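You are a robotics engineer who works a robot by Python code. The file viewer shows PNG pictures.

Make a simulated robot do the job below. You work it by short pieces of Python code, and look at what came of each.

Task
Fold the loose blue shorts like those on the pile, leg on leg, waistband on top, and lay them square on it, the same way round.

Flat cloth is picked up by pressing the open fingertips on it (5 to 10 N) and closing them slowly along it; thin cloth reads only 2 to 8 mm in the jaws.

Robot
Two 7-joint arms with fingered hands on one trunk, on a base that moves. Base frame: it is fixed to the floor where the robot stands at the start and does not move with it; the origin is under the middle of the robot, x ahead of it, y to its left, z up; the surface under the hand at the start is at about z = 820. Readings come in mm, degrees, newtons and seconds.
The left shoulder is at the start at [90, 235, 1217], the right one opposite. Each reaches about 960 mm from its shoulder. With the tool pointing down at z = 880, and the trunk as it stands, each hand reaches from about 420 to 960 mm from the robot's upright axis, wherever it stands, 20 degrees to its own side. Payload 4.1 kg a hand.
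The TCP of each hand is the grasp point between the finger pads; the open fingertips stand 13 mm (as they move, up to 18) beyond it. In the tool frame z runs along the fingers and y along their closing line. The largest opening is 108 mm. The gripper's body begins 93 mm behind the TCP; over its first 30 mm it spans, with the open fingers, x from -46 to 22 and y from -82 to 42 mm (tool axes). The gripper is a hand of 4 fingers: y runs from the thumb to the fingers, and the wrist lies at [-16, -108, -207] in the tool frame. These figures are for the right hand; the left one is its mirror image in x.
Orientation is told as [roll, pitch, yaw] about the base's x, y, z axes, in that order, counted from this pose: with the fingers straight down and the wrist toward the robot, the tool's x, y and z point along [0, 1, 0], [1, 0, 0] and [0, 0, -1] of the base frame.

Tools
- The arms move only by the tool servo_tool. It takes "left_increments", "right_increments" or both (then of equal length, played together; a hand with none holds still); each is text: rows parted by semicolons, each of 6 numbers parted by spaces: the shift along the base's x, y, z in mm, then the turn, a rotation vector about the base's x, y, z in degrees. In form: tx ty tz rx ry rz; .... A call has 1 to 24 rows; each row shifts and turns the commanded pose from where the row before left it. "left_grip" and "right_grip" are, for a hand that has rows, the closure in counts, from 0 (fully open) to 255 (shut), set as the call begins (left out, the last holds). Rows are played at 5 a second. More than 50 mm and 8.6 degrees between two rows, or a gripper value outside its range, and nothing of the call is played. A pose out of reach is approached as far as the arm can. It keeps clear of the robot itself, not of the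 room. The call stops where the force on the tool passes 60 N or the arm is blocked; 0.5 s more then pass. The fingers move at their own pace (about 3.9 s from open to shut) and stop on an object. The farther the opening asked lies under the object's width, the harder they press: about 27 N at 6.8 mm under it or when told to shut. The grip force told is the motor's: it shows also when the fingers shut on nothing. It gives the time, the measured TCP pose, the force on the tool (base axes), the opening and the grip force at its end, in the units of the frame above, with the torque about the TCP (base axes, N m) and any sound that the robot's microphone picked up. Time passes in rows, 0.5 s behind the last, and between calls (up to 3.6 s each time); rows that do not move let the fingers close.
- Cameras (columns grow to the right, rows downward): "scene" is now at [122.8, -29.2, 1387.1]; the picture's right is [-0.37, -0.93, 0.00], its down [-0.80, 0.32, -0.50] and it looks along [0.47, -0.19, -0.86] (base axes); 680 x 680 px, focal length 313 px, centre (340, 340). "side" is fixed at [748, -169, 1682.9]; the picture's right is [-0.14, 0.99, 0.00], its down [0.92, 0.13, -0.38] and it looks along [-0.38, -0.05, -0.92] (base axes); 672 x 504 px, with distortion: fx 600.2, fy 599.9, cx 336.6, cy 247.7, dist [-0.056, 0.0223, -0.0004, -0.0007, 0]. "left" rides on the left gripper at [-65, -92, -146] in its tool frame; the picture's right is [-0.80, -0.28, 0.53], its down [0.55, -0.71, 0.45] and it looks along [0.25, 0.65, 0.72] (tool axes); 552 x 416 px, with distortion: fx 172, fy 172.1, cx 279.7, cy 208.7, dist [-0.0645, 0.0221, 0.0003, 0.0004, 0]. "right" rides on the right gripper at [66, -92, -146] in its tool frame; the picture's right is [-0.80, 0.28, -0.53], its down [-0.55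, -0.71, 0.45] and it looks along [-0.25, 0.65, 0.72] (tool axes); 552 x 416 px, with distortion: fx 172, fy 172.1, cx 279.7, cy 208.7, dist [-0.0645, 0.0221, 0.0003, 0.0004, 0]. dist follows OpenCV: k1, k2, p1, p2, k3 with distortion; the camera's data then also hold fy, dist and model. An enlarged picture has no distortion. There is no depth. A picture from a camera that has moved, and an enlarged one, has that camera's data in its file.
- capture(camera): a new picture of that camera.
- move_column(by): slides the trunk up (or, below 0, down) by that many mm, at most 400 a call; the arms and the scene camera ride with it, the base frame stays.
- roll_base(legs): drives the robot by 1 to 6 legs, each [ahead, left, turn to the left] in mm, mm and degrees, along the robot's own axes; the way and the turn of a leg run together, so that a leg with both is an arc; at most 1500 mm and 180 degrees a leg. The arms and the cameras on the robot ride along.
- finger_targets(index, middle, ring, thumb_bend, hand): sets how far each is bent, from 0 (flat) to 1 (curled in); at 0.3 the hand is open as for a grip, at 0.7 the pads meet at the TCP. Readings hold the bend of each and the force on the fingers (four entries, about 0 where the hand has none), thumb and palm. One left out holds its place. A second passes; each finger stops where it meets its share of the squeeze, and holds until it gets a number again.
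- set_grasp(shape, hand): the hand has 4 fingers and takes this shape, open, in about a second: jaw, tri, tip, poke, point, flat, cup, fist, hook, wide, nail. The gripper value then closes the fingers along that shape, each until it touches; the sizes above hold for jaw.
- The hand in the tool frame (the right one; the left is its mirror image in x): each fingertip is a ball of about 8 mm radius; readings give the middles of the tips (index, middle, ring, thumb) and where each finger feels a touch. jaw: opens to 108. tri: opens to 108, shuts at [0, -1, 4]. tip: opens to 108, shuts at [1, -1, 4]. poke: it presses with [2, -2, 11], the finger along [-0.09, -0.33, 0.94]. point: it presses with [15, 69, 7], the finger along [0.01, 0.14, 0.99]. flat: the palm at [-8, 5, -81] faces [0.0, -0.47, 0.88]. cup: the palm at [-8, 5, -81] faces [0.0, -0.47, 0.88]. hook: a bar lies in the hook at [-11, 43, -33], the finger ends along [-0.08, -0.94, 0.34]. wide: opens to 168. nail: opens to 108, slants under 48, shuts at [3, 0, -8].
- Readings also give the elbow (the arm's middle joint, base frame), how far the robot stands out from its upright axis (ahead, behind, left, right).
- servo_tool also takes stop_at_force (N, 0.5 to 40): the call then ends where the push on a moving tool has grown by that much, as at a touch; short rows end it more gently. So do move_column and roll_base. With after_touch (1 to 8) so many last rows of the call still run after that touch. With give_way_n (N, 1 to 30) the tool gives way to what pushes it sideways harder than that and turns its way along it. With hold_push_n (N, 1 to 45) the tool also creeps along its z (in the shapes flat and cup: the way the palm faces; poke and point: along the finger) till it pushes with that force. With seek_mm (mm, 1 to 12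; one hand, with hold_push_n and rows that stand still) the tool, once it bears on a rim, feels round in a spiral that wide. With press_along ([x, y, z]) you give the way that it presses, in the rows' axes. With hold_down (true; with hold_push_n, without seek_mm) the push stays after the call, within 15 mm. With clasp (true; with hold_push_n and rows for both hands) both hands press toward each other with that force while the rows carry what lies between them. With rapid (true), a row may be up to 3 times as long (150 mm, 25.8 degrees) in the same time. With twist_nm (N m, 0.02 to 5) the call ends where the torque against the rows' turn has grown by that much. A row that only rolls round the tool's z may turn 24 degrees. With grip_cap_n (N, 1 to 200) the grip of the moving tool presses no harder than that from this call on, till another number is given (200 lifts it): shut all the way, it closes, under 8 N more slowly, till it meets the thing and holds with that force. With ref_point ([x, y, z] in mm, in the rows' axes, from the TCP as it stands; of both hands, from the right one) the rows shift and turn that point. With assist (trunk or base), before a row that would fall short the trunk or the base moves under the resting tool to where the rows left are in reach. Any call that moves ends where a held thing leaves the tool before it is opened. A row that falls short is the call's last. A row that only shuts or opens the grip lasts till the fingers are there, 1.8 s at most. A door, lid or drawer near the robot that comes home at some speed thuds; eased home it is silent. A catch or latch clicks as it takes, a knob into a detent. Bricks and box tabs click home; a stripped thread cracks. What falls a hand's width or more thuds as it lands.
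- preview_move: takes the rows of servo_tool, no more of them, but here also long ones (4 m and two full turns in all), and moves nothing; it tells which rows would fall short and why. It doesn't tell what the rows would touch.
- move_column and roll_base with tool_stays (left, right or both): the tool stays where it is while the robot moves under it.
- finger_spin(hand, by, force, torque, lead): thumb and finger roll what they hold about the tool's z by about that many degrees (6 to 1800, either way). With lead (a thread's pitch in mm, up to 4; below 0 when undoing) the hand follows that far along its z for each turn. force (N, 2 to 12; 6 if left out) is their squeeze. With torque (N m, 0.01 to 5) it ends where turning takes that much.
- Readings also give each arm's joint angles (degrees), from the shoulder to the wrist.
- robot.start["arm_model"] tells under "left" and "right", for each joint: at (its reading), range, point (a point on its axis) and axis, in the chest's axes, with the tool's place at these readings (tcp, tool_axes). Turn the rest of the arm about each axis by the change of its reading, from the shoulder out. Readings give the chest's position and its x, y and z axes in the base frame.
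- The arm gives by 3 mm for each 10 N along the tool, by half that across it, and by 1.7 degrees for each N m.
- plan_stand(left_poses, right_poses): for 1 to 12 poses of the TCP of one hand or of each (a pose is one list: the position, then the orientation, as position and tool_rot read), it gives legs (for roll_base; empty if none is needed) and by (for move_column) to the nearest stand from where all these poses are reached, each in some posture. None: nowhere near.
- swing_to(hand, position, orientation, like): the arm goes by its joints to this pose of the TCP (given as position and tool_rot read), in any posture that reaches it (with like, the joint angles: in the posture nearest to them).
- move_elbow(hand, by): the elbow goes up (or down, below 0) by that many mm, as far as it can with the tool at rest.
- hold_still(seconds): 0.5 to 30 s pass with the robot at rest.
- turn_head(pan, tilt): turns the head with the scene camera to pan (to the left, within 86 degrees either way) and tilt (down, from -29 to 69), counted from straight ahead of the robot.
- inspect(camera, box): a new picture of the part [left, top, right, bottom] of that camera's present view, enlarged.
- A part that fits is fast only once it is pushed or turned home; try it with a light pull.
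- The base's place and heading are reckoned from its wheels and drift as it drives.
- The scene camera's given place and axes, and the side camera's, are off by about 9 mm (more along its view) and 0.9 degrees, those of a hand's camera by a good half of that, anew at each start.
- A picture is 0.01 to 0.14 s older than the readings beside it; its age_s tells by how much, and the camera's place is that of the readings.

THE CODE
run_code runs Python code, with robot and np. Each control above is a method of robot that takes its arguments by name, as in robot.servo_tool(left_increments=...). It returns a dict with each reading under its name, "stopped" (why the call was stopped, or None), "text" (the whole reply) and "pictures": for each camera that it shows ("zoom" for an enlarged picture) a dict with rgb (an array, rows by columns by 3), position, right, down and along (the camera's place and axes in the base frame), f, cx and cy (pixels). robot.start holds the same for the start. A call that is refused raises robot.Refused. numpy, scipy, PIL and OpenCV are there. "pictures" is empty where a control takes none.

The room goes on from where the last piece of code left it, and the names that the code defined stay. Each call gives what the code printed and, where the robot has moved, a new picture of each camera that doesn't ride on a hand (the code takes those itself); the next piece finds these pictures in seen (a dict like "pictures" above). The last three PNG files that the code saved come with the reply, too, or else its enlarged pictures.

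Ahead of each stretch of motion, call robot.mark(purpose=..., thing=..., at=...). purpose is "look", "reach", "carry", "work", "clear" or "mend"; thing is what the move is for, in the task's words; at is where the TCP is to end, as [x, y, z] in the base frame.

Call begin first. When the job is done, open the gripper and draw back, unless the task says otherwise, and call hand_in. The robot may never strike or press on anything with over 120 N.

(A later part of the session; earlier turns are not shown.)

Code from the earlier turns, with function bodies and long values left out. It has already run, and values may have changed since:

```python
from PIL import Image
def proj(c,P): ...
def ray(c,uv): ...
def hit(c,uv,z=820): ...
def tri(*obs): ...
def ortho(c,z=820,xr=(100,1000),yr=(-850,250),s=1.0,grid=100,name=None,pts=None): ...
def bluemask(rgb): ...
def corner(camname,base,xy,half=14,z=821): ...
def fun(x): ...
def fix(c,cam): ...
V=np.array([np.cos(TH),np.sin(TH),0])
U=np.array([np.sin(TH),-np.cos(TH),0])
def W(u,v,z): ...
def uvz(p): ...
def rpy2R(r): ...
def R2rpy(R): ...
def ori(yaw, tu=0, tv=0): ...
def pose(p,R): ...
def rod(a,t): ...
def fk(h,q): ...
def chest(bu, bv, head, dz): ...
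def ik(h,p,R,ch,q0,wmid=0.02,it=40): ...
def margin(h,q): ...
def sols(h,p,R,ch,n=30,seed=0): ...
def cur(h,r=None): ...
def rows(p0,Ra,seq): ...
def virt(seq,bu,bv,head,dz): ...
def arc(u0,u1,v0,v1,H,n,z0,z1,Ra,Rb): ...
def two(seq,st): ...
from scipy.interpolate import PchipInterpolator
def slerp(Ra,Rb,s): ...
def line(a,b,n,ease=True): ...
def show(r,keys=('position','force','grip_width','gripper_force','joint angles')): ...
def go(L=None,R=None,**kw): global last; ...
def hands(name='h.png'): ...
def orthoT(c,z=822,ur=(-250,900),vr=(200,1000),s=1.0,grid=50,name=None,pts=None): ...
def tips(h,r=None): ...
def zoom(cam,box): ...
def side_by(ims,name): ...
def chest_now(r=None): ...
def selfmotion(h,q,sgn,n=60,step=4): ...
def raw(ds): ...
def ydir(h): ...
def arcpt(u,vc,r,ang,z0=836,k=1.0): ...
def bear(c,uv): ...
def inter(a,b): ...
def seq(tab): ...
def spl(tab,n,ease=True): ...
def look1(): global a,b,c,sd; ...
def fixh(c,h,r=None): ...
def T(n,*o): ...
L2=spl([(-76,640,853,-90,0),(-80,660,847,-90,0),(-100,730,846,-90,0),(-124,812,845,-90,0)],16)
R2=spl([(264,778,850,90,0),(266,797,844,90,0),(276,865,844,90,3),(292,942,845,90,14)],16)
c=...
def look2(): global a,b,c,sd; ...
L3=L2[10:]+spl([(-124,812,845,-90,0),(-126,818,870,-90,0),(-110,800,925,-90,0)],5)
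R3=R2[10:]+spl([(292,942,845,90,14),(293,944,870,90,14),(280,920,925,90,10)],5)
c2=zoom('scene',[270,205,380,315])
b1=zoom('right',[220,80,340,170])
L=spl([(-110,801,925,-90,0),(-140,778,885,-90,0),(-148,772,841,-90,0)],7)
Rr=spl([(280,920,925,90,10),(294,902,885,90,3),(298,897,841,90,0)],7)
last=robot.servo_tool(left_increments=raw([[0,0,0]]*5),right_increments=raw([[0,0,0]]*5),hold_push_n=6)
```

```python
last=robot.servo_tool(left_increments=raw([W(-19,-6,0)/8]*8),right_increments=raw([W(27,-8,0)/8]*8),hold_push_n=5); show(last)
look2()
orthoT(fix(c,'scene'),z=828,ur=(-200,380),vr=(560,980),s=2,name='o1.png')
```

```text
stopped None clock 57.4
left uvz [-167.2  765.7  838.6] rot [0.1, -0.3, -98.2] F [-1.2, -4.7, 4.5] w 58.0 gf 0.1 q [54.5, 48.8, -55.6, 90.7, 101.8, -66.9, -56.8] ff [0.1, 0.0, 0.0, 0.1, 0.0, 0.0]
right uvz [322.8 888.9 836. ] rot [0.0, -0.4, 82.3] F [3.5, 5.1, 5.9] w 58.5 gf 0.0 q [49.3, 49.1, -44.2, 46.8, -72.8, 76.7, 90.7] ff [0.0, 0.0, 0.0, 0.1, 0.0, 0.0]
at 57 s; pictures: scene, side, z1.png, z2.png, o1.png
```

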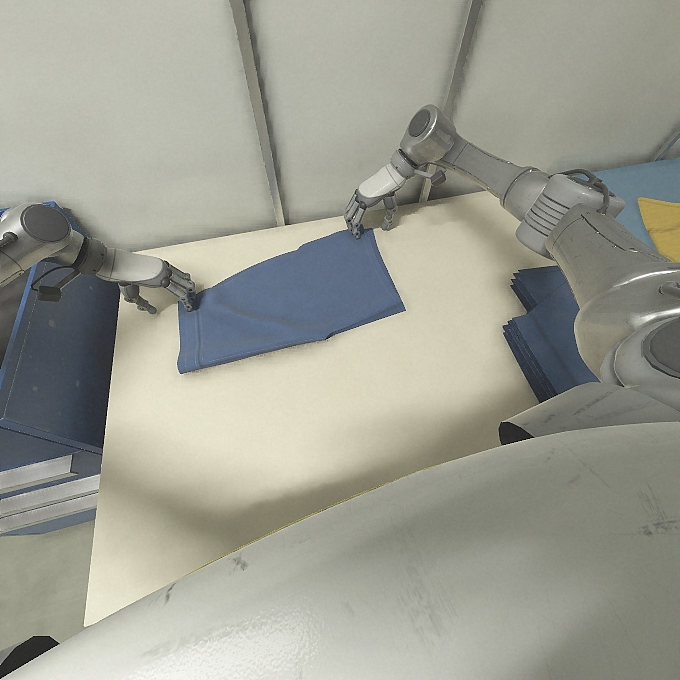

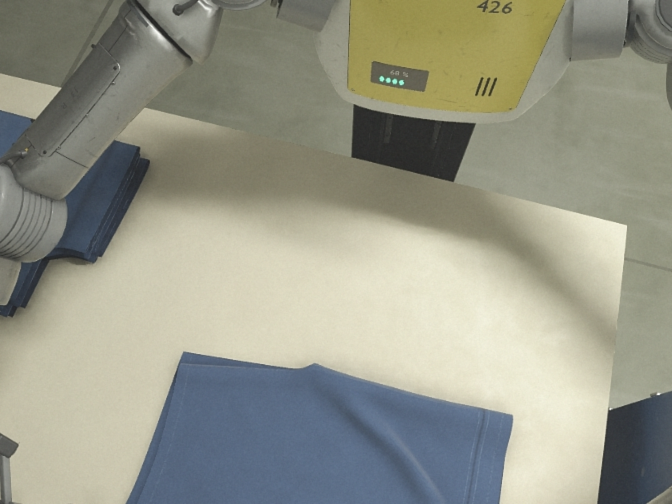

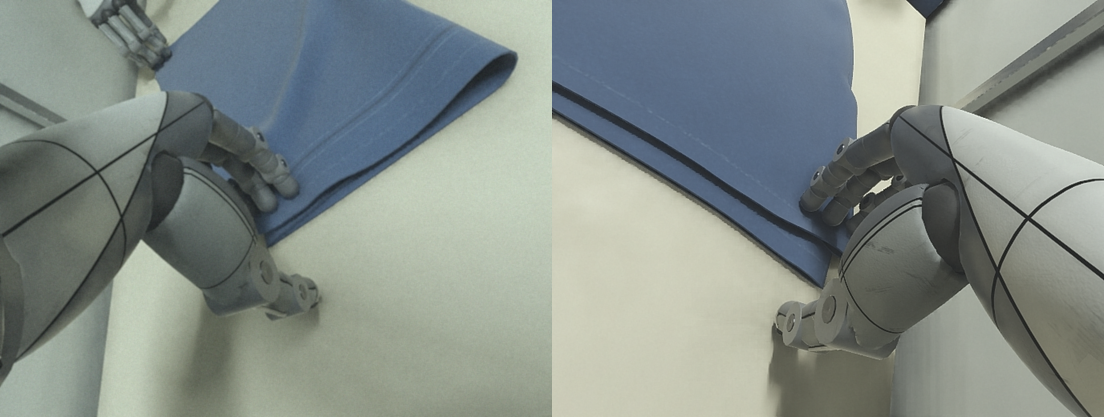

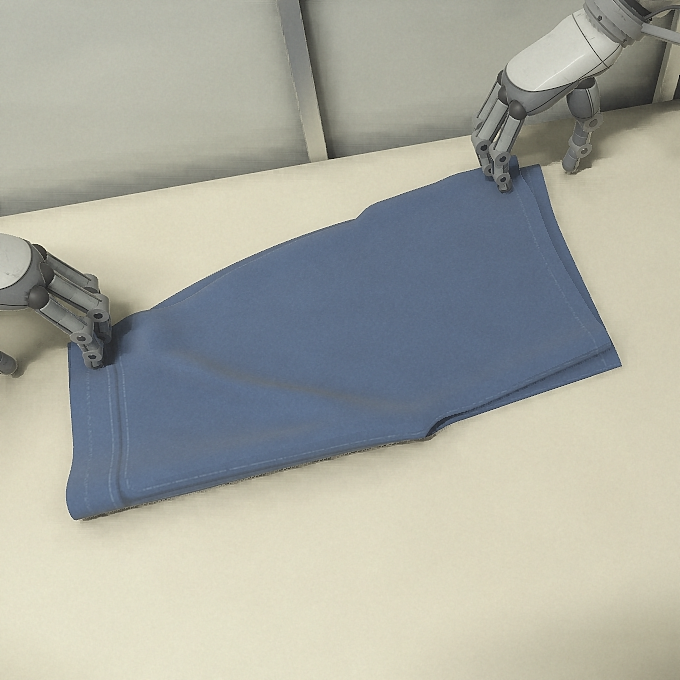

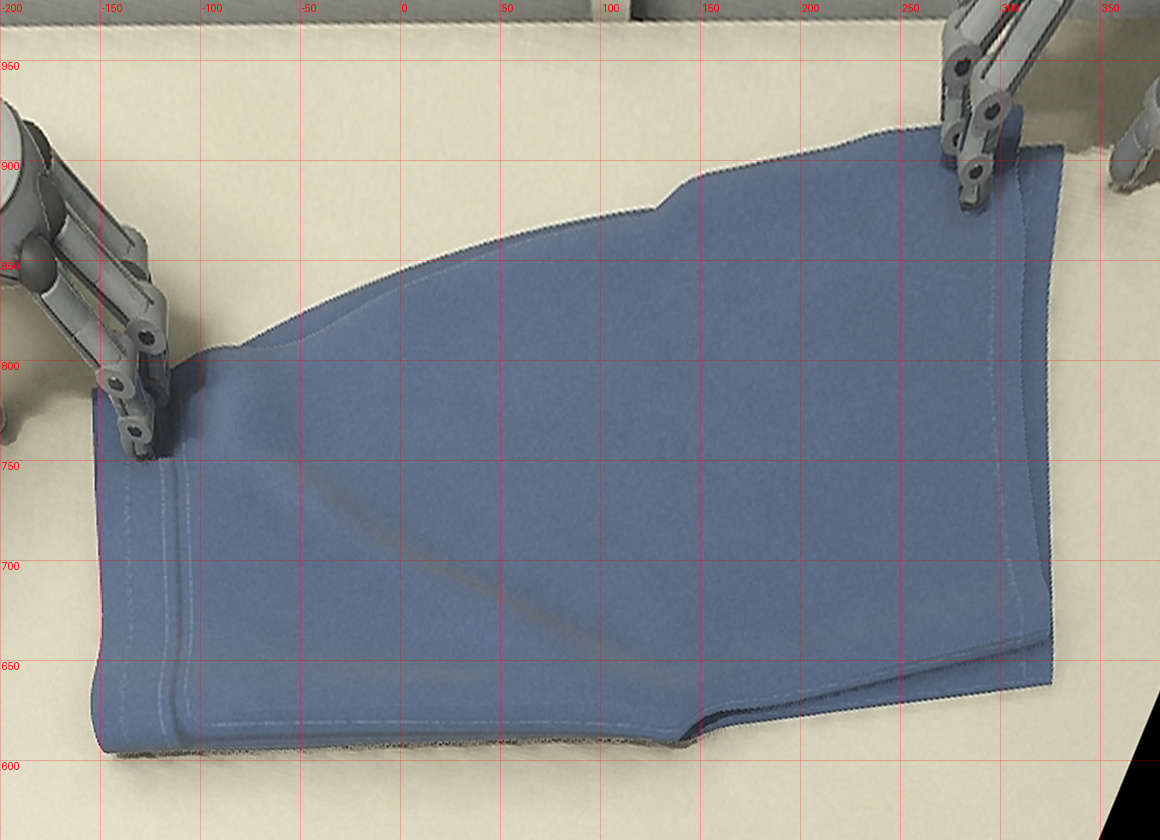

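```python
def seq2(tab): return [(W(*t[:3]),ori(t[3],tu=t[4],tv=t[5])) for t in tab]
def shift(s,du,dv,dz=0): return [(p-W(du,dv,dz),R) for p,R in s]
print('tv=+45 turns the fingers to (u,v,z):',uvz(ori(0,tv=45).apply([0,0,-1]))*100)
for du in (215,180):
  for dz in (0,):
    sg=np.sign(uvz(ori(0,tv=45).apply([0,0,-1]))[0])*-1
    L=seq2([(-167,765,900,-90,0,0)])+shift(seq2([(131,655,900,-90,0,0),(131,655,838,-90,0,0),(131,655,1000,-90,0,0),(131,655,1160,-90,0,0)]),du,0,dz)+shift(seq2([(505,404,1135,-90,0,0),(590,404,1050,-90,0,10*sg),(680,404,960,-90,0,30*sg),(760,404,888,-90,0,50*sg),(830,404,900,-90,0,50*sg),(830,404,1000,-90,0,20*sg)]),du+374,-251,dz)
    Rr=seq2([(323,889,900,90,0,0)])+shift(seq2([(131,838,900,90,0,0),(131,838,838,90,0,0),(131,838,1000,90,0,0),(131,838,1160,90,0,0)]),du,0,dz)+shift(seq2([(505,587,1135,90,0,0),(590,587,1050,90,0,10*sg),(680,587,960,90,0,30*sg),(760,587,888,90,0,50*sg),(830,587,900,90,0,50*sg),(830,587,1000,90,0,20*sg)]),du+374,-251,dz)
    r=robot.preview_move(left_increments=rows(*cur('left'),L),right_increments=rows(*cur('right'),Rr)); print(du,dz,r['text'])
ch=chest_now()
for h,s in (('left',L),('right',Rr)):
    q=np.array(last[h+'_joint angles']); prev=cur(h)
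    for pz in s:
        for p,R in line(prev,pz,4): q,e,ps=ik(h,p,R,ch,q,it=15)
        prev=pz; print(h,uvz(pz[0]),q,round(e),ps[3])
```

```text
tv=+45 turns the fingers to (u,v,z): [-70.7   0.  -70.7]
215 0 left hand would fall short: row 10 (row 10: the arm would meet the robot's body; short by 12.0 mm and 0.0 degrees; another posture of the arm reaches the last pose; with assist the robot looks for a place from which the rows are in reach)
left fingertips at the last pose, as now bent (base frame): [[601.0, -361.0, 981.0], [620.0, -363.0, 983.0], [638.0, -367.0, 985.0], [624.0, -295.0, 1009.0]]
right fingertips at the last pose, as now bent (base frame): [[792.0, -320.0, 1005.0], [811.0, -323.0, 1006.0], [828.0, -326.0, 1009.0], [795.0, -391.0, 982.0]]
180 0 left hand would fall short: row 10, 11 (row 10: the arm would meet the robot's body; short by 52.0 mm and 0.0 degrees; another posture of the arm reaches the last pose; with assist the robot looks for a place from which the rows are in reach)
left fingertips at the last pose, as now bent (base frame): [[596.0, -395.0, 981.0], [615.0, -398.0, 983.0], [633.0, -402.0, 985.0], [619.0, -329.0, 1009.0]]
right fingertips at the last pose, as now bent (base frame): [[787.0, -354.0, 1005.0], [806.0, -357.0, 1006.0], [824.0, -361.0, 1009.0], [790.0, -426.0, 982.0]]
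left [-167.  765.  900.] [ 57.9  51.  -52.8  93.7 103.8 -70.8 -52.3] 0 [376.1 468.7 -85.7]
left [-49. 655. 900.] [ 55.1  51.  -58.9 121.4  88.  -61.2 -24.3] 0 [ 366.6  472.5 -103. ]
left [-49. 655. 838.] [ 50.8  48.5 -62.7 117.5  83.1 -57.8 -28.1] 0 [ 357.2  466.1 -135.2]
left [ -49.  655. 1000.] [ 64.   54.6 -53.4 124.2  98.5 -65.6 -19.9] 0 [380.9 476.7 -42.3]
left [ -49.  655. 1160.] [ 79.1  57.2 -44.6 119.  115.8 -74.8 -16. ] 0 [393.6 464.9  51.2]
left [ -49.  655. 1135.] [ 77.   57.3 -46.3 120.5 113.5 -72.8 -16.6] 0 [391.7 468.8  39.3]
left [  36.  655. 1050.] [ 81.7  43.4 -62.1 120.7  96.8 -70.5  -4.4] 0 [441.7 383.7  26.4]
left [126. 655. 960.] [ 91.   20.6 -80.1 105.8  89.3 -75.6   5. ] 0 [471.5 222.8  32.3]
left [206. 655. 888.] [ 96.6  -6.5 -91.3  74.7  94.5 -83.8   0.7] 0 [423.4  47.9   7.2]
left [276. 655. 900.] [ 99.3 -19.6 -88.   53.9  96.2 -87.3  -6.7] 0 [371.3 -23.9  -4.1]
left [ 276.  655. 1000.] [ 98.6   6.1 -76.8  89.1  93.6 -67.8   4.3] 0 [451.9 115.7  54.6]
right [323. 889. 900.] [ 54.3  54.1 -49.3  51.3 -67.8  77.8  95.6] 0 [ 356.3 -486.8  -90. ]
right [-49. 838. 900.] [ 69.9  26.5 -64.1  55.5 -77.9  58.8 128.8] 0 [ 450.5 -301.1  -87.8]
right [-49. 838. 838.] [ 66.7  23.8 -67.7  50.6 -75.4  54.2 123. ] 0 [ 443.5 -289.9 -115.5]
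right [ -49.  838. 1000.] [ 79.8  31.4 -68.9  59.6 -69.7  61.2 133.8] 0 [ 461.8 -311.9  -14.6]
right [ -49.  838. 1160.] [ 94.7  34.4 -71.4  55.6 -59.3  70.2 136.2] 0 [ 459.9 -299.8   88.4]
right [ -49.  838. 1135.] [ 94.8  35.4 -77.3  57.8 -55.2  65.6 134.7] 0 [ 458.8 -305.7   88. ]
right [  36.  838. 1050.] [ 79.9  48.5 -75.6  72.7 -49.8  53.2 123.1] 0 [ 426.4 -413.3   20.3]
right [126. 838. 960.] [ 53.7  53.6 -61.6  74.1 -33.5  51.3  92.7] 0 [ 354.2 -484.4 -101. ]
right [206. 838. 888.] [ 38.6  47.2 -52.1  57.3 -17.   70.   67.3] 0 [ 309.7 -475.1 -188.7]
right [276. 838. 900.] [ 38.5  52.  -53.2  53.2 -13.6  77.8  65.9] 0 [ 299.6 -498.4 -169.3]
right [ 276.  838. 1000.] [ 57.1  68.7 -64.7  72.9 -32.8  64.1  92.1] 0 [ 310.5 -542.7  -29.9]
at 57 s; pictures: scene, side
```

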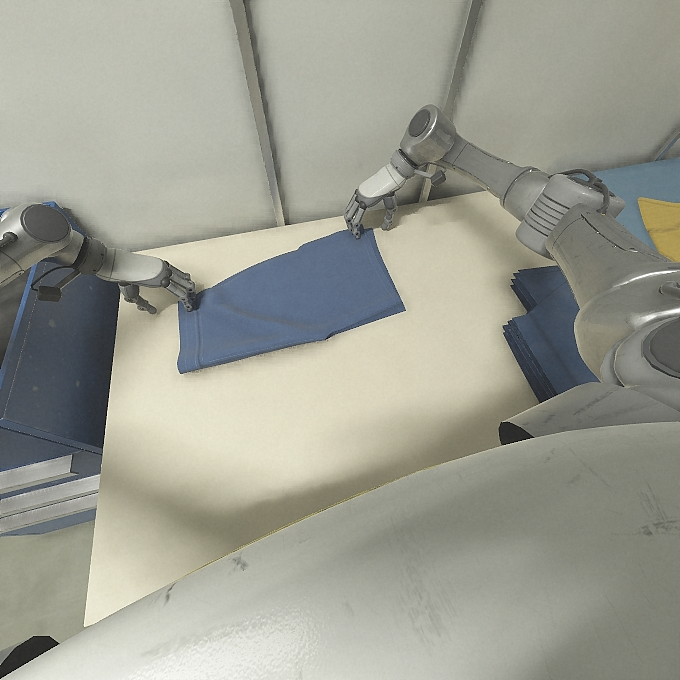

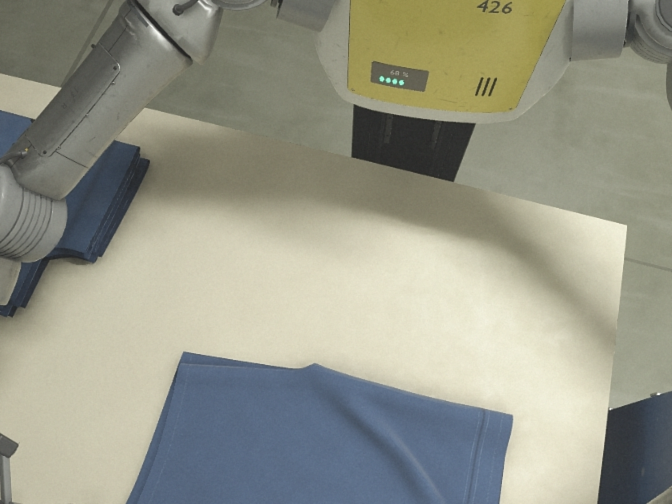

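```python
show(last)
for du,dv in ((250,0),(270,10)):
    L=seq2([(-167,765,900,-90,0,0)])+shift(seq2([(131,655,900,-90,0,0),(131,655,838,-90,0,0),(131,655,1000,-90,0,0),(131,655,1160,-90,0,0)]),du,dv)+shift(seq2([(505,404,1135,-90,0,0),(590,404,1050,-90,0,10),(680,404,960,-90,0,30),(760,404,888,-90,0,55),(830,404,900,-90,0,55),(830,404,1000,-90,0,20)]),du+374,dv-251)
    Rr=seq2([(323,889,900,90,0,0)])+shift(seq2([(131,838,900,90,0,0),(131,838,838,90,0,0),(131,838,1000,90,0,0),(131,838,1160,90,0,0)]),du,dv)+shift(seq2([(505,587,1135,90,0,0),(590,587,1050,90,0,10),(680,587,960,90,0,30),(760,587,888,90,0,55),(830,587,900,90,0,55),(830,587,1000,90,0,20)]),du+374,dv-251)
    r=robot.preview_move(left_increments=rows(*cur('left'),L),right_increments=rows(*cur('right'),Rr)); print(du,dv,r['text'])
```

```text
stopped None clock 57.4
left uvz [-167.2  765.7  838.6] rot [0.1, -0.3, -98.2] F [-1.2, -4.7, 4.5] w 58.0 gf 0.1 q [54.5, 48.8, -55.6, 90.7, 101.8, -66.9, -56.8] ff [0.1, 0.0, 0.0, 0.1, 0.0, 0.0]
right uvz [322.8 888.9 836. ] rot [0.0, -0.4, 82.3] F [3.5, 5.1, 5.9] w 58.5 gf 0.0 q [49.3, 49.1, -44.2, 46.8, -72.8, 76.7, 90.7] ff [0.0, 0.0, 0.0, 0.1, 0.0, 0.0]
250 0 every row is in reach
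left fingertips at the last pose, as now bent (base frame): [[606.0, -326.0, 981.0], [625.0, -329.0, 983.0], [642.0, -333.0, 985.0], [628.0, -260.0, 1009.0]]
right fingertips at the last pose, as now bent (base frame): [[797.0, -285.0, 1005.0], [816.0, -288.0, 1006.0], [833.0, -291.0, 1009.0], [800.0, -356.0, 982.0]]
270 10 every row is in reach
left fingertips at the last pose, as now bent (base frame): [[599.0, -305.0, 981.0], [618.0, -307.0, 983.0], [635.0, -311.0, 985.0], [621.0, -239.0, 1009.0]]
right fingertips at the last pose, as now bent (base frame): [[790.0, -264.0, 1005.0], [809.0, -267.0, 1006.0], [826.0, -270.0, 1009.0], [793.0, -335.0, 982.0]]
at 57 s; pictures: scene, side
```

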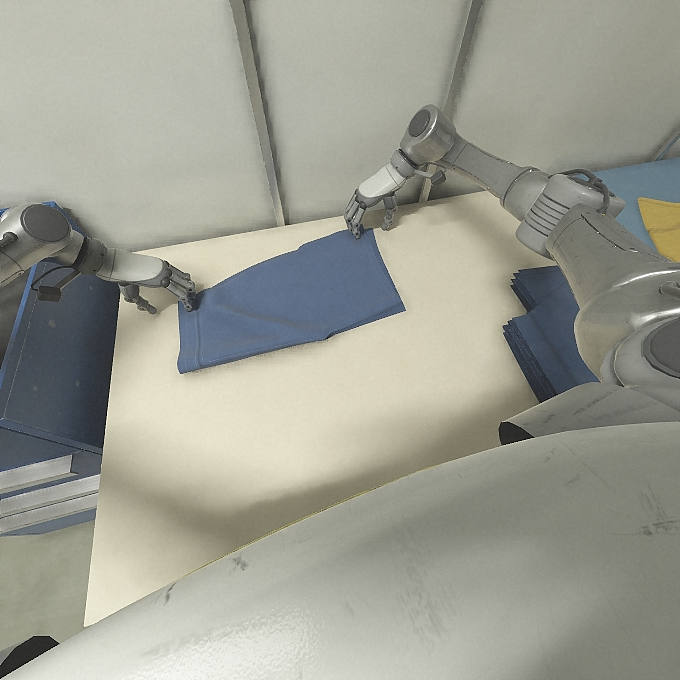

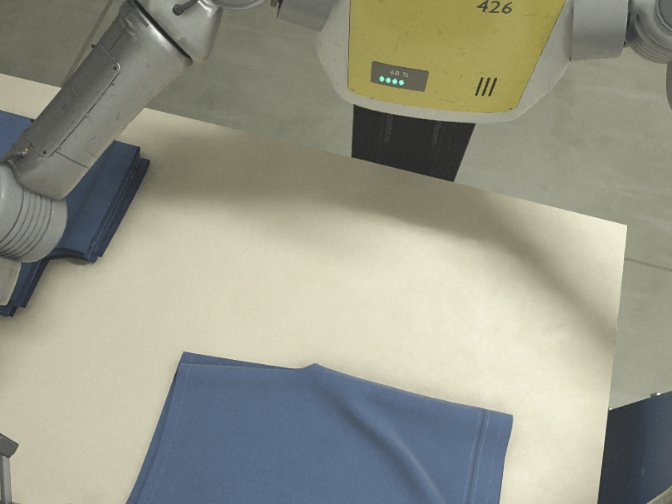

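```python
robot.mark(purpose='reach',thing='cross fold line of the shorts, both ends',at=[float(a) for a in W(131,838,838)])
L=spl([(-167,766,839,-90,0),(-167,764,865,-90,0),(-150,715,900,-90,0),(-124,655,905,-90,0)],9)
Rr=spl([(323,889,836,90,0),(322,888,865,90,0),(250,865,900,90,0),(131,838,905,90,0)],9)
go(L,Rr,left_grip=102,right_grip=102)
d=W(255,0,0)
last=robot.roll_base(legs=[[float(d[0]),float(d[1]),0]],tool_stays='right'); show(last); print(last['robot x, y, heading'],last['head pan, tilt'])
a,b=hands()
sd=fix(zoom('side',[120,200,530,504]),'side')
o1=orthoT(sd,z=827,ur=(-200,380),vr=(560,860),s=2,name='o1.png')
c=zoom('scene',[0,170,340,510]); orthoT(fix(c,'scene'),z=827,ur=(-200,380),vr=(560,980),s=2,name='o2.png')
```

```text
stopped None clock 60.4
left uvz [-124.8  654.6  903.6] rot [-0.3, 0.3, -98.2] F [-0.5, -1.8, -0.4] w 64.7 gf 0.1 q [52.2, 60.0, -54.7, 121.1, 96.8, -62.3, -34.7] ff [0.0, 0.0, 0.0, 0.1, 0.0, 0.0]
right uvz [132.5 837.4 902.1] rot [0.1, 0.3, 81.8] F [1.6, 1.2, 1.7] w 64.2 gf 0.0 q [56.1, 44.8, -49.7, 70.8, -80.9, 68.3, 123.0] ff [0.0, 0.0, 0.0, 0.1, 0.0, 0.0]
stopped None clock 66.4
left uvz [130.3 653.  903.6] rot [-0.3, 0.2, -98.0] F [-0.3, -1.2, 2.9] w 64.7 gf 0.0 q [52.2, 60.1, -54.7, 121.2, 96.7, -62.3, -34.6] ff [0.0, 0.0, 0.0, 0.2, 0.0, 0.0]
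right uvz [132.2 837.5 902.3] rot [0.1, 0.3, 81.9] F [3.4, 2.4, 0.3] w 64.2 gf 0.0 q [71.5, 14.8, -55.7, 44.7, -87.5, 62.4, 129.9] ff [0.0, 0.0, 0.1, 0.0, 0.0, 0.0]
[112.2, -362.9, 0.0] [-21.9, 59.6]
at 66 s; pictures: scene, side, h.png, o1.png, o2.png
```

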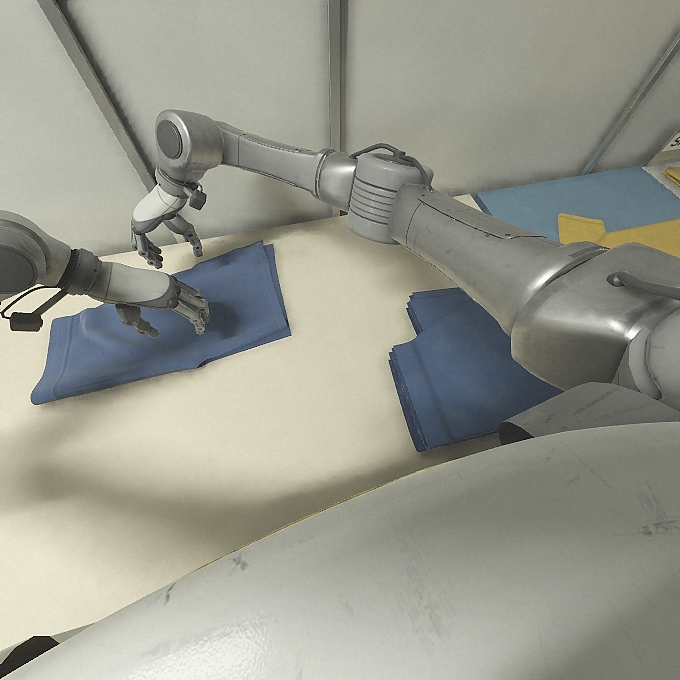

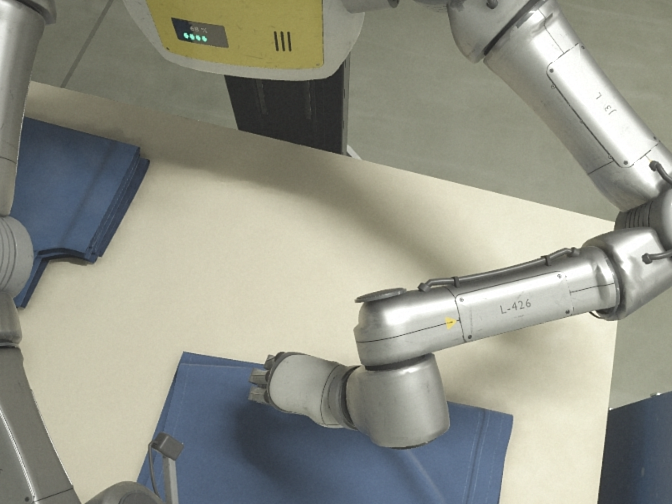

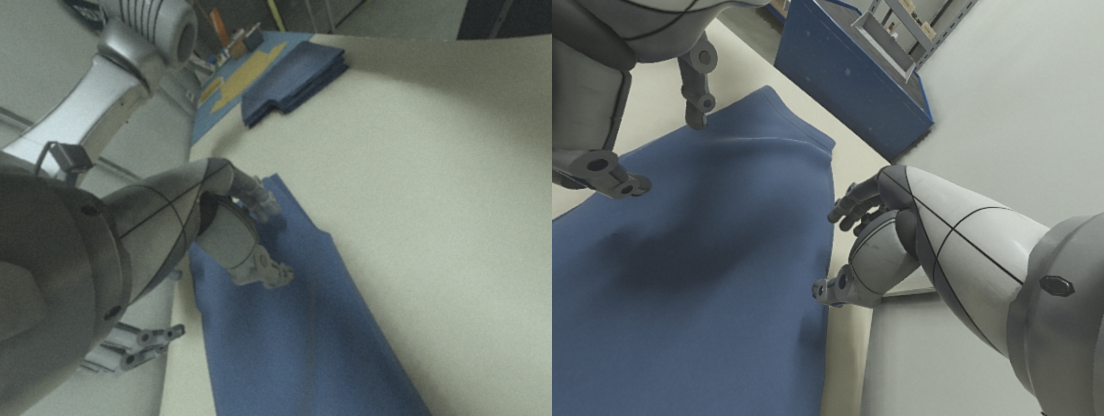

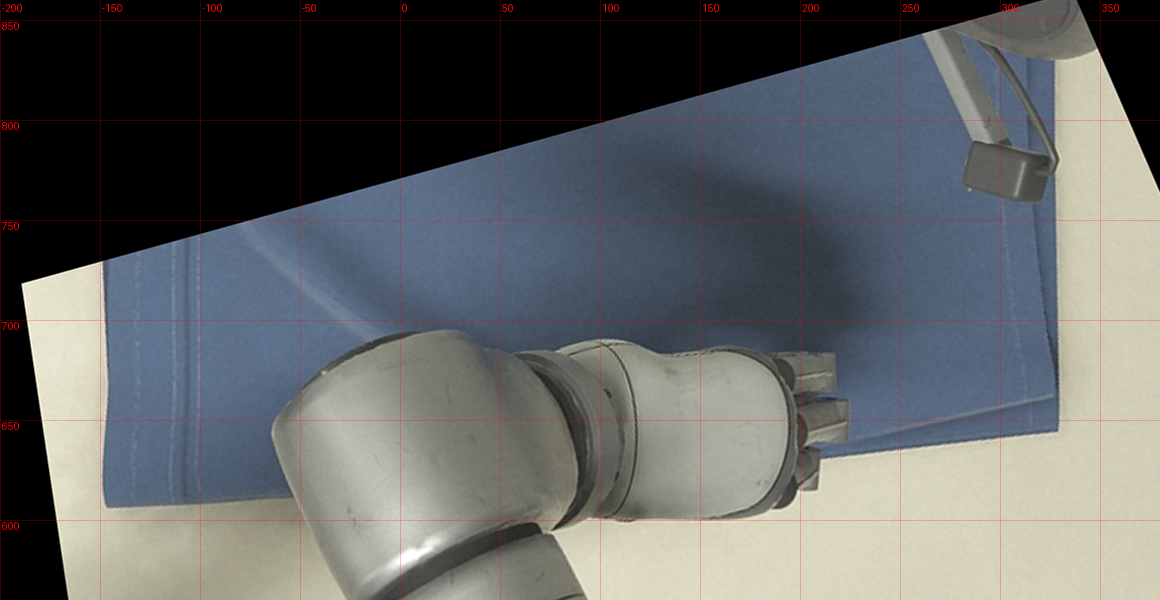

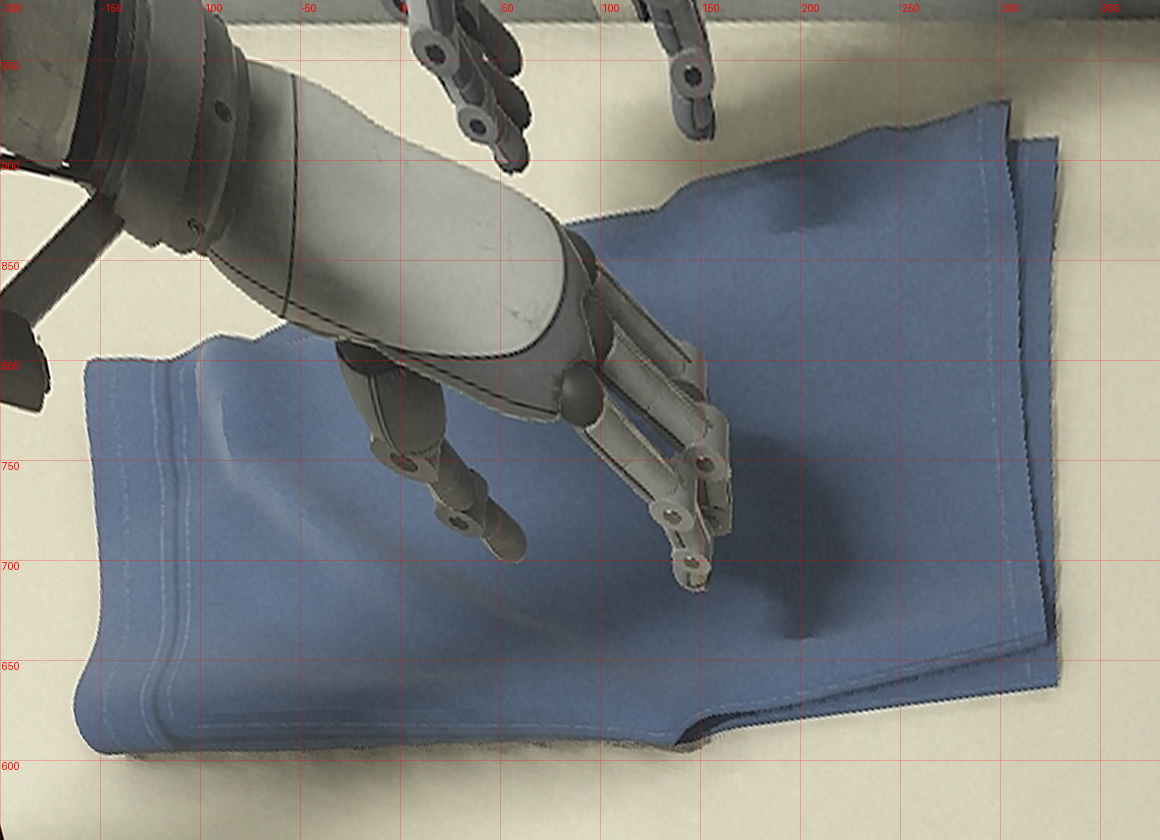

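```python
go(line(cur('left'),(W(131,652,841),ori(-90)),5),line(cur('right'),(W(131,838,840),ori(90)),5))
last=robot.servo_tool(left_increments=raw([[0,0,0]]*7),right_increments=raw([[0,0,0]]*7),hold_push_n=10); show(last); print(last['left_fingertips'],last['right_fingertips'])
a=zoom('left',[180,140,400,306]); b=zoom('right',[160,140,380,306])
side_by([Image.fromarray(a['rgb']),Image.fromarray(b['rgb'])],'z1.png')
```

```text
stopped None clock 68.5
left uvz [132.4 652.5 841.7] rot [0.0, 0.0, -98.1] F [-0.6, -0.2, 1.3] w 64.7 gf 0.0 q [47.5, 56.9, -57.8, 117.9, 91.0, -59.1, -38.1] ff [0.0, 0.0, 0.0, 0.1, 0.0, 0.1]
right uvz [131.7 837.8 840.3] rot [0.1, -0.1, 82.0] F [1.4, 2.4, 3.1] w 64.2 gf 0.0 q [67.6, 11.5, -56.2, 38.8, -87.1, 58.5, 123.3] ff [0.0, 0.0, 0.1, 0.0, 0.0, 0.0]
stopped None clock 70.4
left uvz [133.1 652.2 836.2] rot [0.2, -0.3, -98.1] F [0.1, -0.1, 9.3] w 64.5 gf 0.0 q [46.9, 56.5, -58.0, 117.2, 90.8, -58.6, -38.9] ff [0.0, 0.0, 0.1, 0.1, 0.0, 0.0]
right uvz [131.4 838.  835.8] rot [0.0, -0.3, 82.0] F [0.7, 2.7, 8.6] w 65.0 gf 0.1 q [67.4, 10.9, -56.1, 37.4, -86.8, 58.1, 122.0] ff [0.1, 0.0, 0.0, 0.0, 0.1, 0.1]
[[-9.4, 38.6, 4.9], [10.3, 39.9, 3.5], [28.2, 40.6, 1.4], [4.4, -41.2, 1.9]] [[9.3, 40.3, 4.3], [-10.3, 39.3, 3.9], [-27.8, 41.2, 1.5], [-3.7, -39.7, 3.5]]
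at 71 s; pictures: scene, side, z1.png
```

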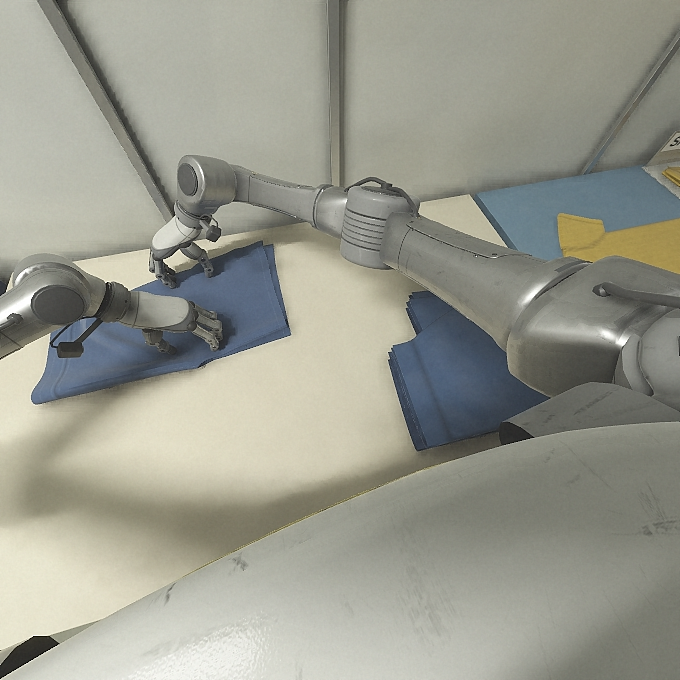

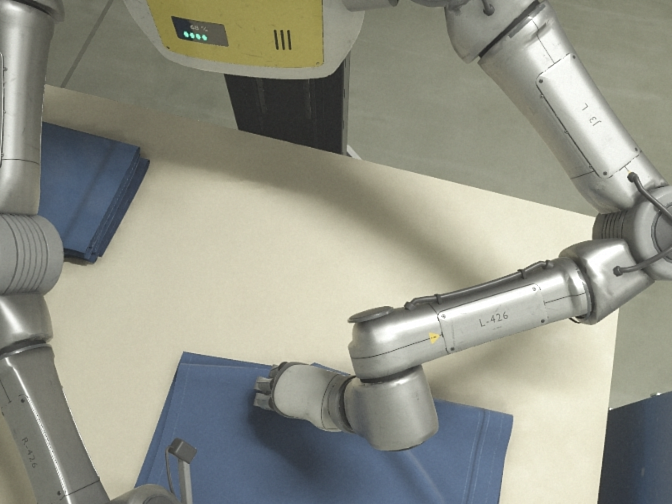

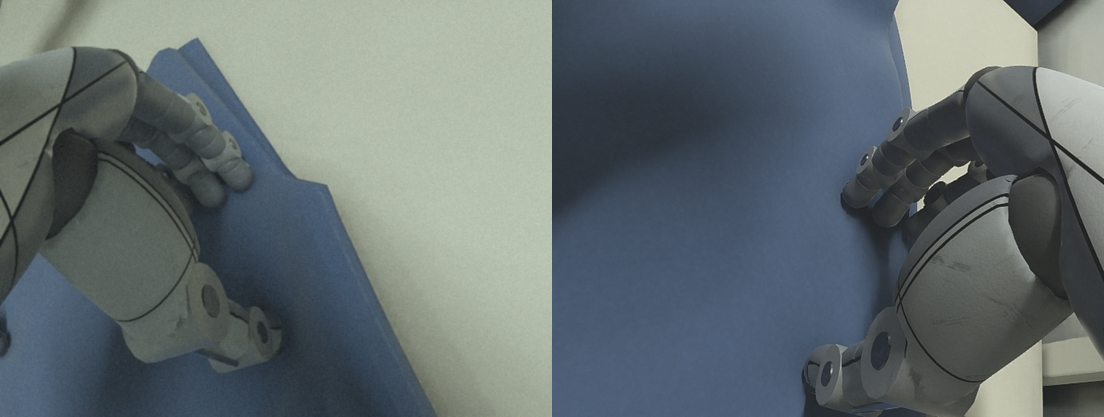

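```python
z3r=[[0]*6]*2
last=robot.servo_tool(left_increments=raw([list(-1.5*U)+list(-1.3*V)]+z3r),right_increments=raw([[0,0,0]+list(1.0*V)]+z3r),hold_push_n=10); show(last)
last=robot.servo_tool(left_increments=raw([[0,0,0]]*14),right_increments=raw([[0,0,0]]*14),left_grip=255,right_grip=255,hold_push_n=9); show(last); print(last['left_fingertips'],last['right_fingertips'])
a=zoom('left',[180,140,400,306]); b=zoom('right',[160,140,380,306])
side_by([Image.fromarray(a['rgb']),Image.fromarray(b['rgb'])],'z1.png')
c=zoom('scene',[10,170,310,470]); Image.fromarray(c['rgb']).save('z2.png')
sd=fix(zoom('side',[120,200,530,504]),'side')
o1=orthoT(sd,z=827,ur=(-200,380),vr=(560,860),s=2,name='o1.png')
```

```text
stopped None clock 71.6
left uvz [131.6 652.4 836.3] rot [0.3, -1.0, -98.0] F [0.4, -2.7, 9.9] w 64.7 gf 0.0 q [46.5, 56.8, -57.5, 117.0, 91.5, -58.2, -39.8] ff [0.0, 0.0, 0.0, 0.1, 0.0, 0.1]
right uvz [131.4 838.  836. ] rot [-0.2, -0.9, 82.0] F [-0.5, 3.8, 9.0] w 64.7 gf 0.0 q [67.0, 11.1, -55.9, 37.9, -86.7, 57.7, 121.7] ff [0.1, 0.0, 0.0, 0.0, 0.0, 0.0]
stopped None clock 77.9
left uvz [130.8 653.4 837.5] rot [0.4, -1.0, -98.0] F [1.8, -1.6, 10.3] w 0.0 gf 27.2 q [46.6, 56.8, -57.4, 117.0, 91.6, -58.3, -39.8] ff [0.0, 0.1, 0.1, 0.0, 0.0, 0.0]
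right uvz [131.6 837.9 837.1] rot [-0.2, -0.9, 82.1] F [1.8, 3.3, 9.5] w 0.0 gf 26.7 q [67.1, 11.3, -55.9, 38.3, -86.7, 57.8, 121.9] ff [0.0, 0.1, 0.0, 0.0, 0.0, 0.1]
[[-7.5, 0.9, 4.1], [6.9, 2.5, 4.6], [28.4, 1.9, 0.6], [1.1, -18.8, 2.6]] [[10.4, 3.6, 5.4], [-11.6, 5.1, 5.0], [-28.2, 0.9, 0.3], [0.0, -15.4, 3.4]]
at 78 s; pictures: scene, side, z1.png, z2.png, o1.png
```

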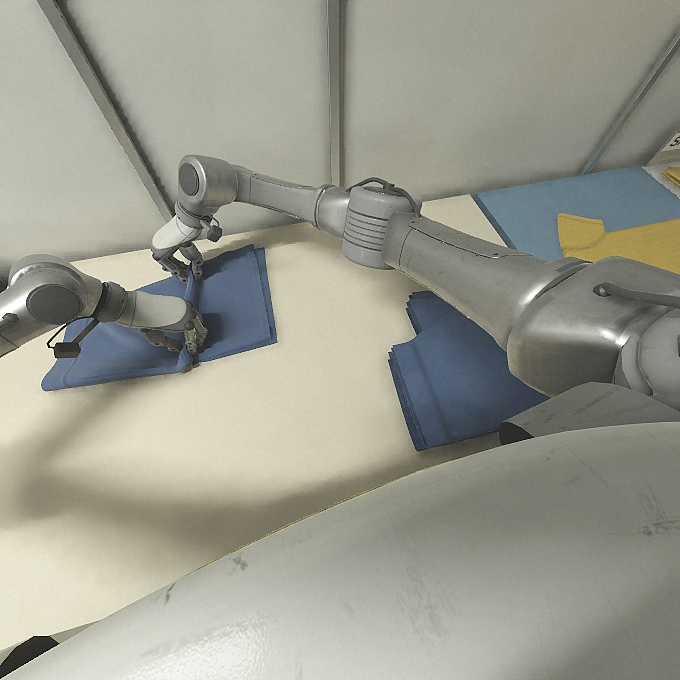

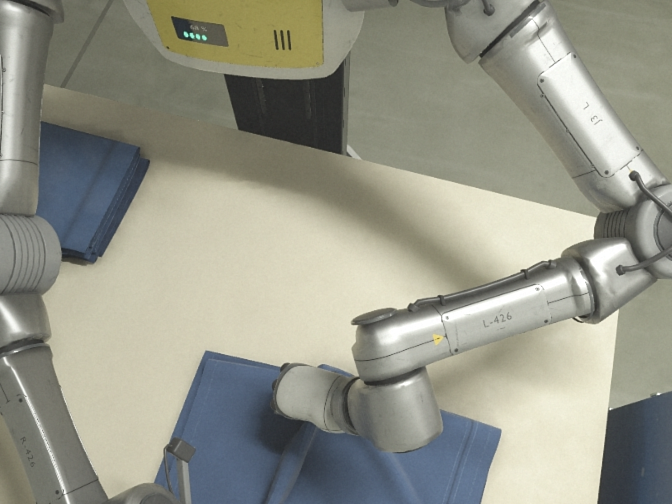

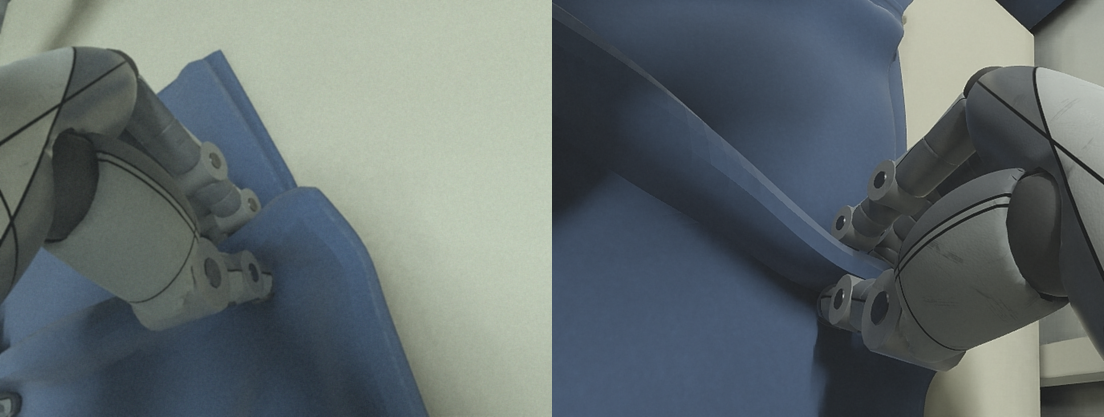

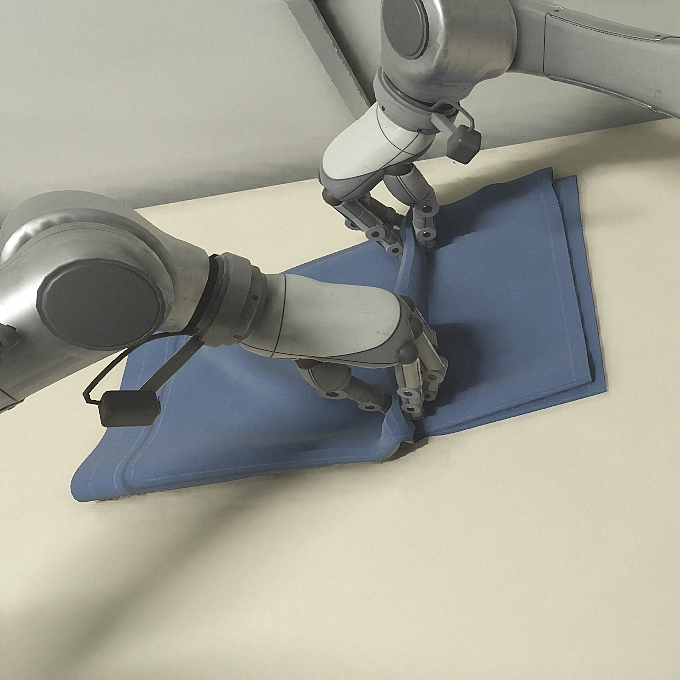

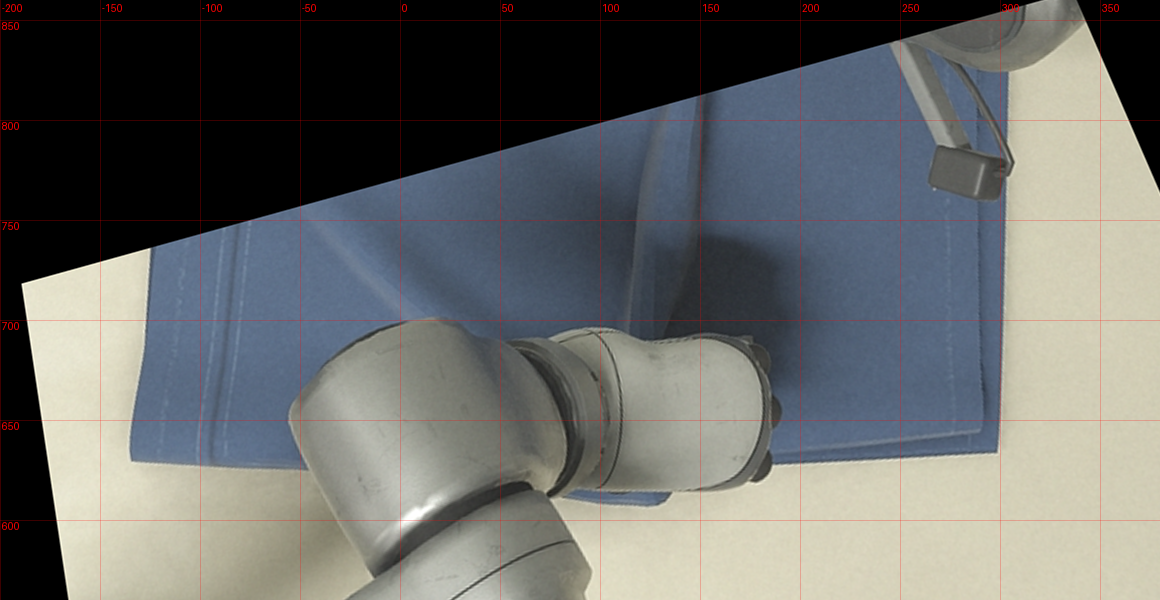

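```python
robot.mark(purpose='work',thing='lift the shorts by the cross fold so the halves hang together',at=[float(a) for a in W(126,839,1165)])
def spl2(tab,n,ease=True):
    tab=np.array(tab,float); s=np.concatenate([[0],np.cumsum(np.linalg.norm(np.diff(tab[:,:3],axis=0),axis=1))]); s/=s[-1]
    t=np.arange(1,n+1)/n
    if ease: t=0.5*t+0.5*(3*t*t-2*t**3)
    return seq2(PchipInterpolator(s,tab)(t))
go(spl2([(131,653,837.5,-90,0,-1),(135,653,880,-90,0,0),(139,653,950,-90,0,0)],9),spl2([(131.6,838,837,90,0,1),(129,838.5,880,90,0,0),(126,839,950,90,0,0)],9))
a,b=hands()
c=zoom('scene',[10,130,330,450]); Image.fromarray(c['rgb']).save('z2.png')
```

```text
stopped None clock 80.2
left uvz [138.1 652.4 946.4] rot [-0.3, -0.3, -98.0] F [0.6, -2.0, 1.3] w 0.0 gf 26.9 q [54.9, 60.8, -51.3, 123.1, 100.0, -64.9, -31.5] ff [0.0, 0.1, 0.0, 0.0, 0.1, 0.1]
right uvz [125.7 839.5 946. ] rot [0.2, -0.2, 82.0] F [-0.5, 3.4, -1.7] w 0.0 gf 27.4 q [75.1, 15.7, -55.6, 45.5, -85.5, 64.4, 132.0] ff [0.0, 0.0, 0.1, 0.0, 0.0, 0.1]
at 80 s; pictures: scene, side, h.png, z2.png
```

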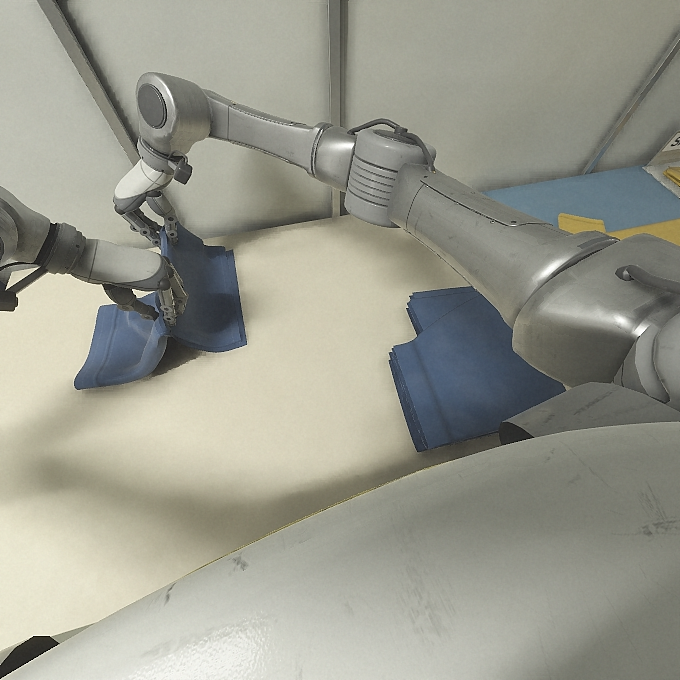

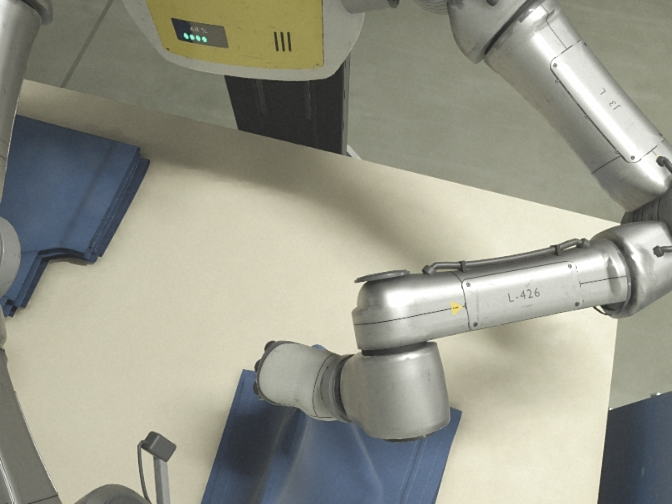

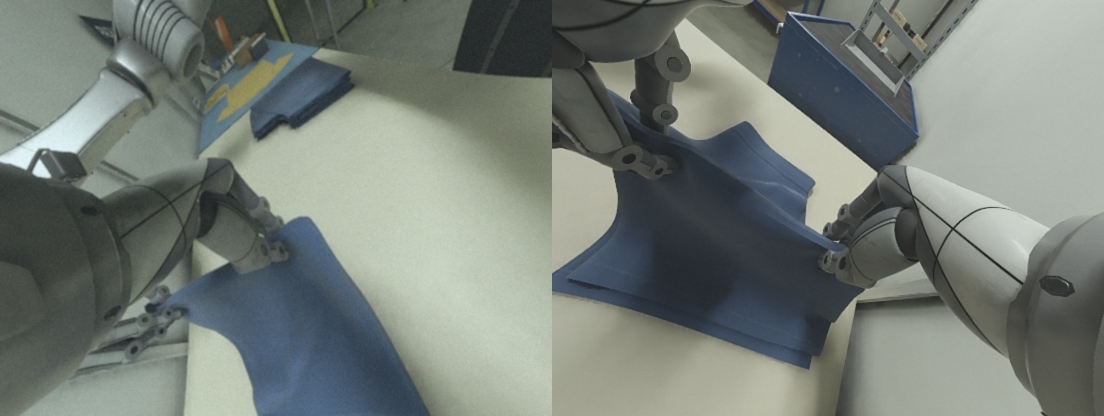

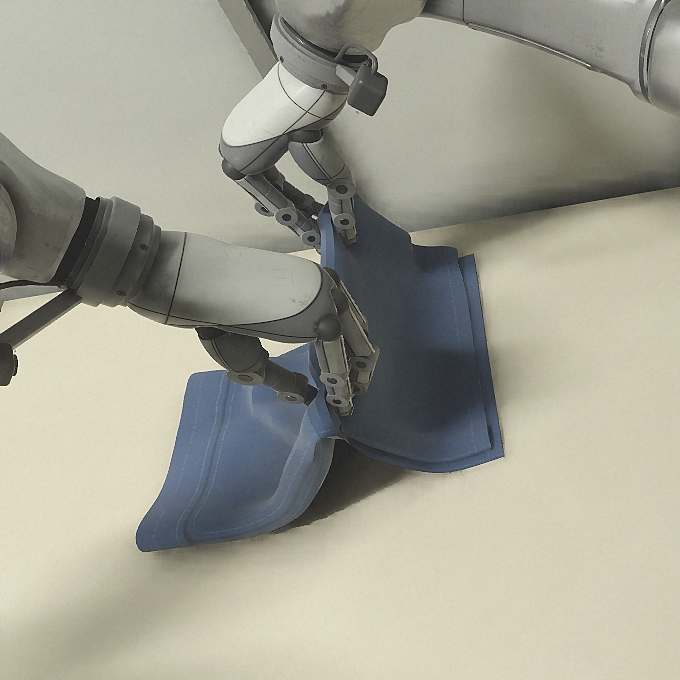

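```python
L=line(cur('left'),(W(139,653,1165),ori(-90)),12); Rr=line(cur('right'),(W(126,839,1165),ori(90)),12)
r=robot.preview_move(left_increments=rows(*cur('left'),L),right_increments=rows(*cur('right'),Rr)); print(r['text'])
if 'every row' in r['text']:
    go(L,Rr)
    a,b=hands()
    c=zoom('scene',[0,100,340,440]); Image.fromarray(c['rgb']).save('z2.png')
```

```text
every row is in reach
left fingertips at the last pose, as now bent (base frame): [[618.0, -229.0, 1161.0], [633.0, -232.0, 1160.0], [654.0, -235.0, 1164.0], [630.0, -211.0, 1162.0]]
right fingertips at the last pose, as now bent (base frame): [[803.0, -236.0, 1160.0], [826.0, -239.0, 1160.0], [841.0, -245.0, 1165.0], [811.0, -257.0, 1161.0]]
stopped None clock 84.1
left uvz [ 140.   652.  1165.1] rot [-0.1, 0.0, -98.0] F [1.3, -2.8, 1.2] w 0.0 gf 27.5 q [75.7, 64.8, -40.3, 118.2, 121.7, -78.5, -23.3] ff [0.0, 0.0, 0.0, 0.0, 0.0, 0.1]
right uvz [ 126.6  838.8 1165.3] rot [-0.1, 0.4, 82.1] F [0.8, 3.6, 0.5] w 0.0 gf 26.3 q [93.7, 19.1, -52.2, 41.1, -78.9, 78.8, 138.2] ff [0.0, 0.1, 0.1, 0.0, 0.1, 0.0]
at 86 s; pictures: scene, side, h.png, z2.png
```

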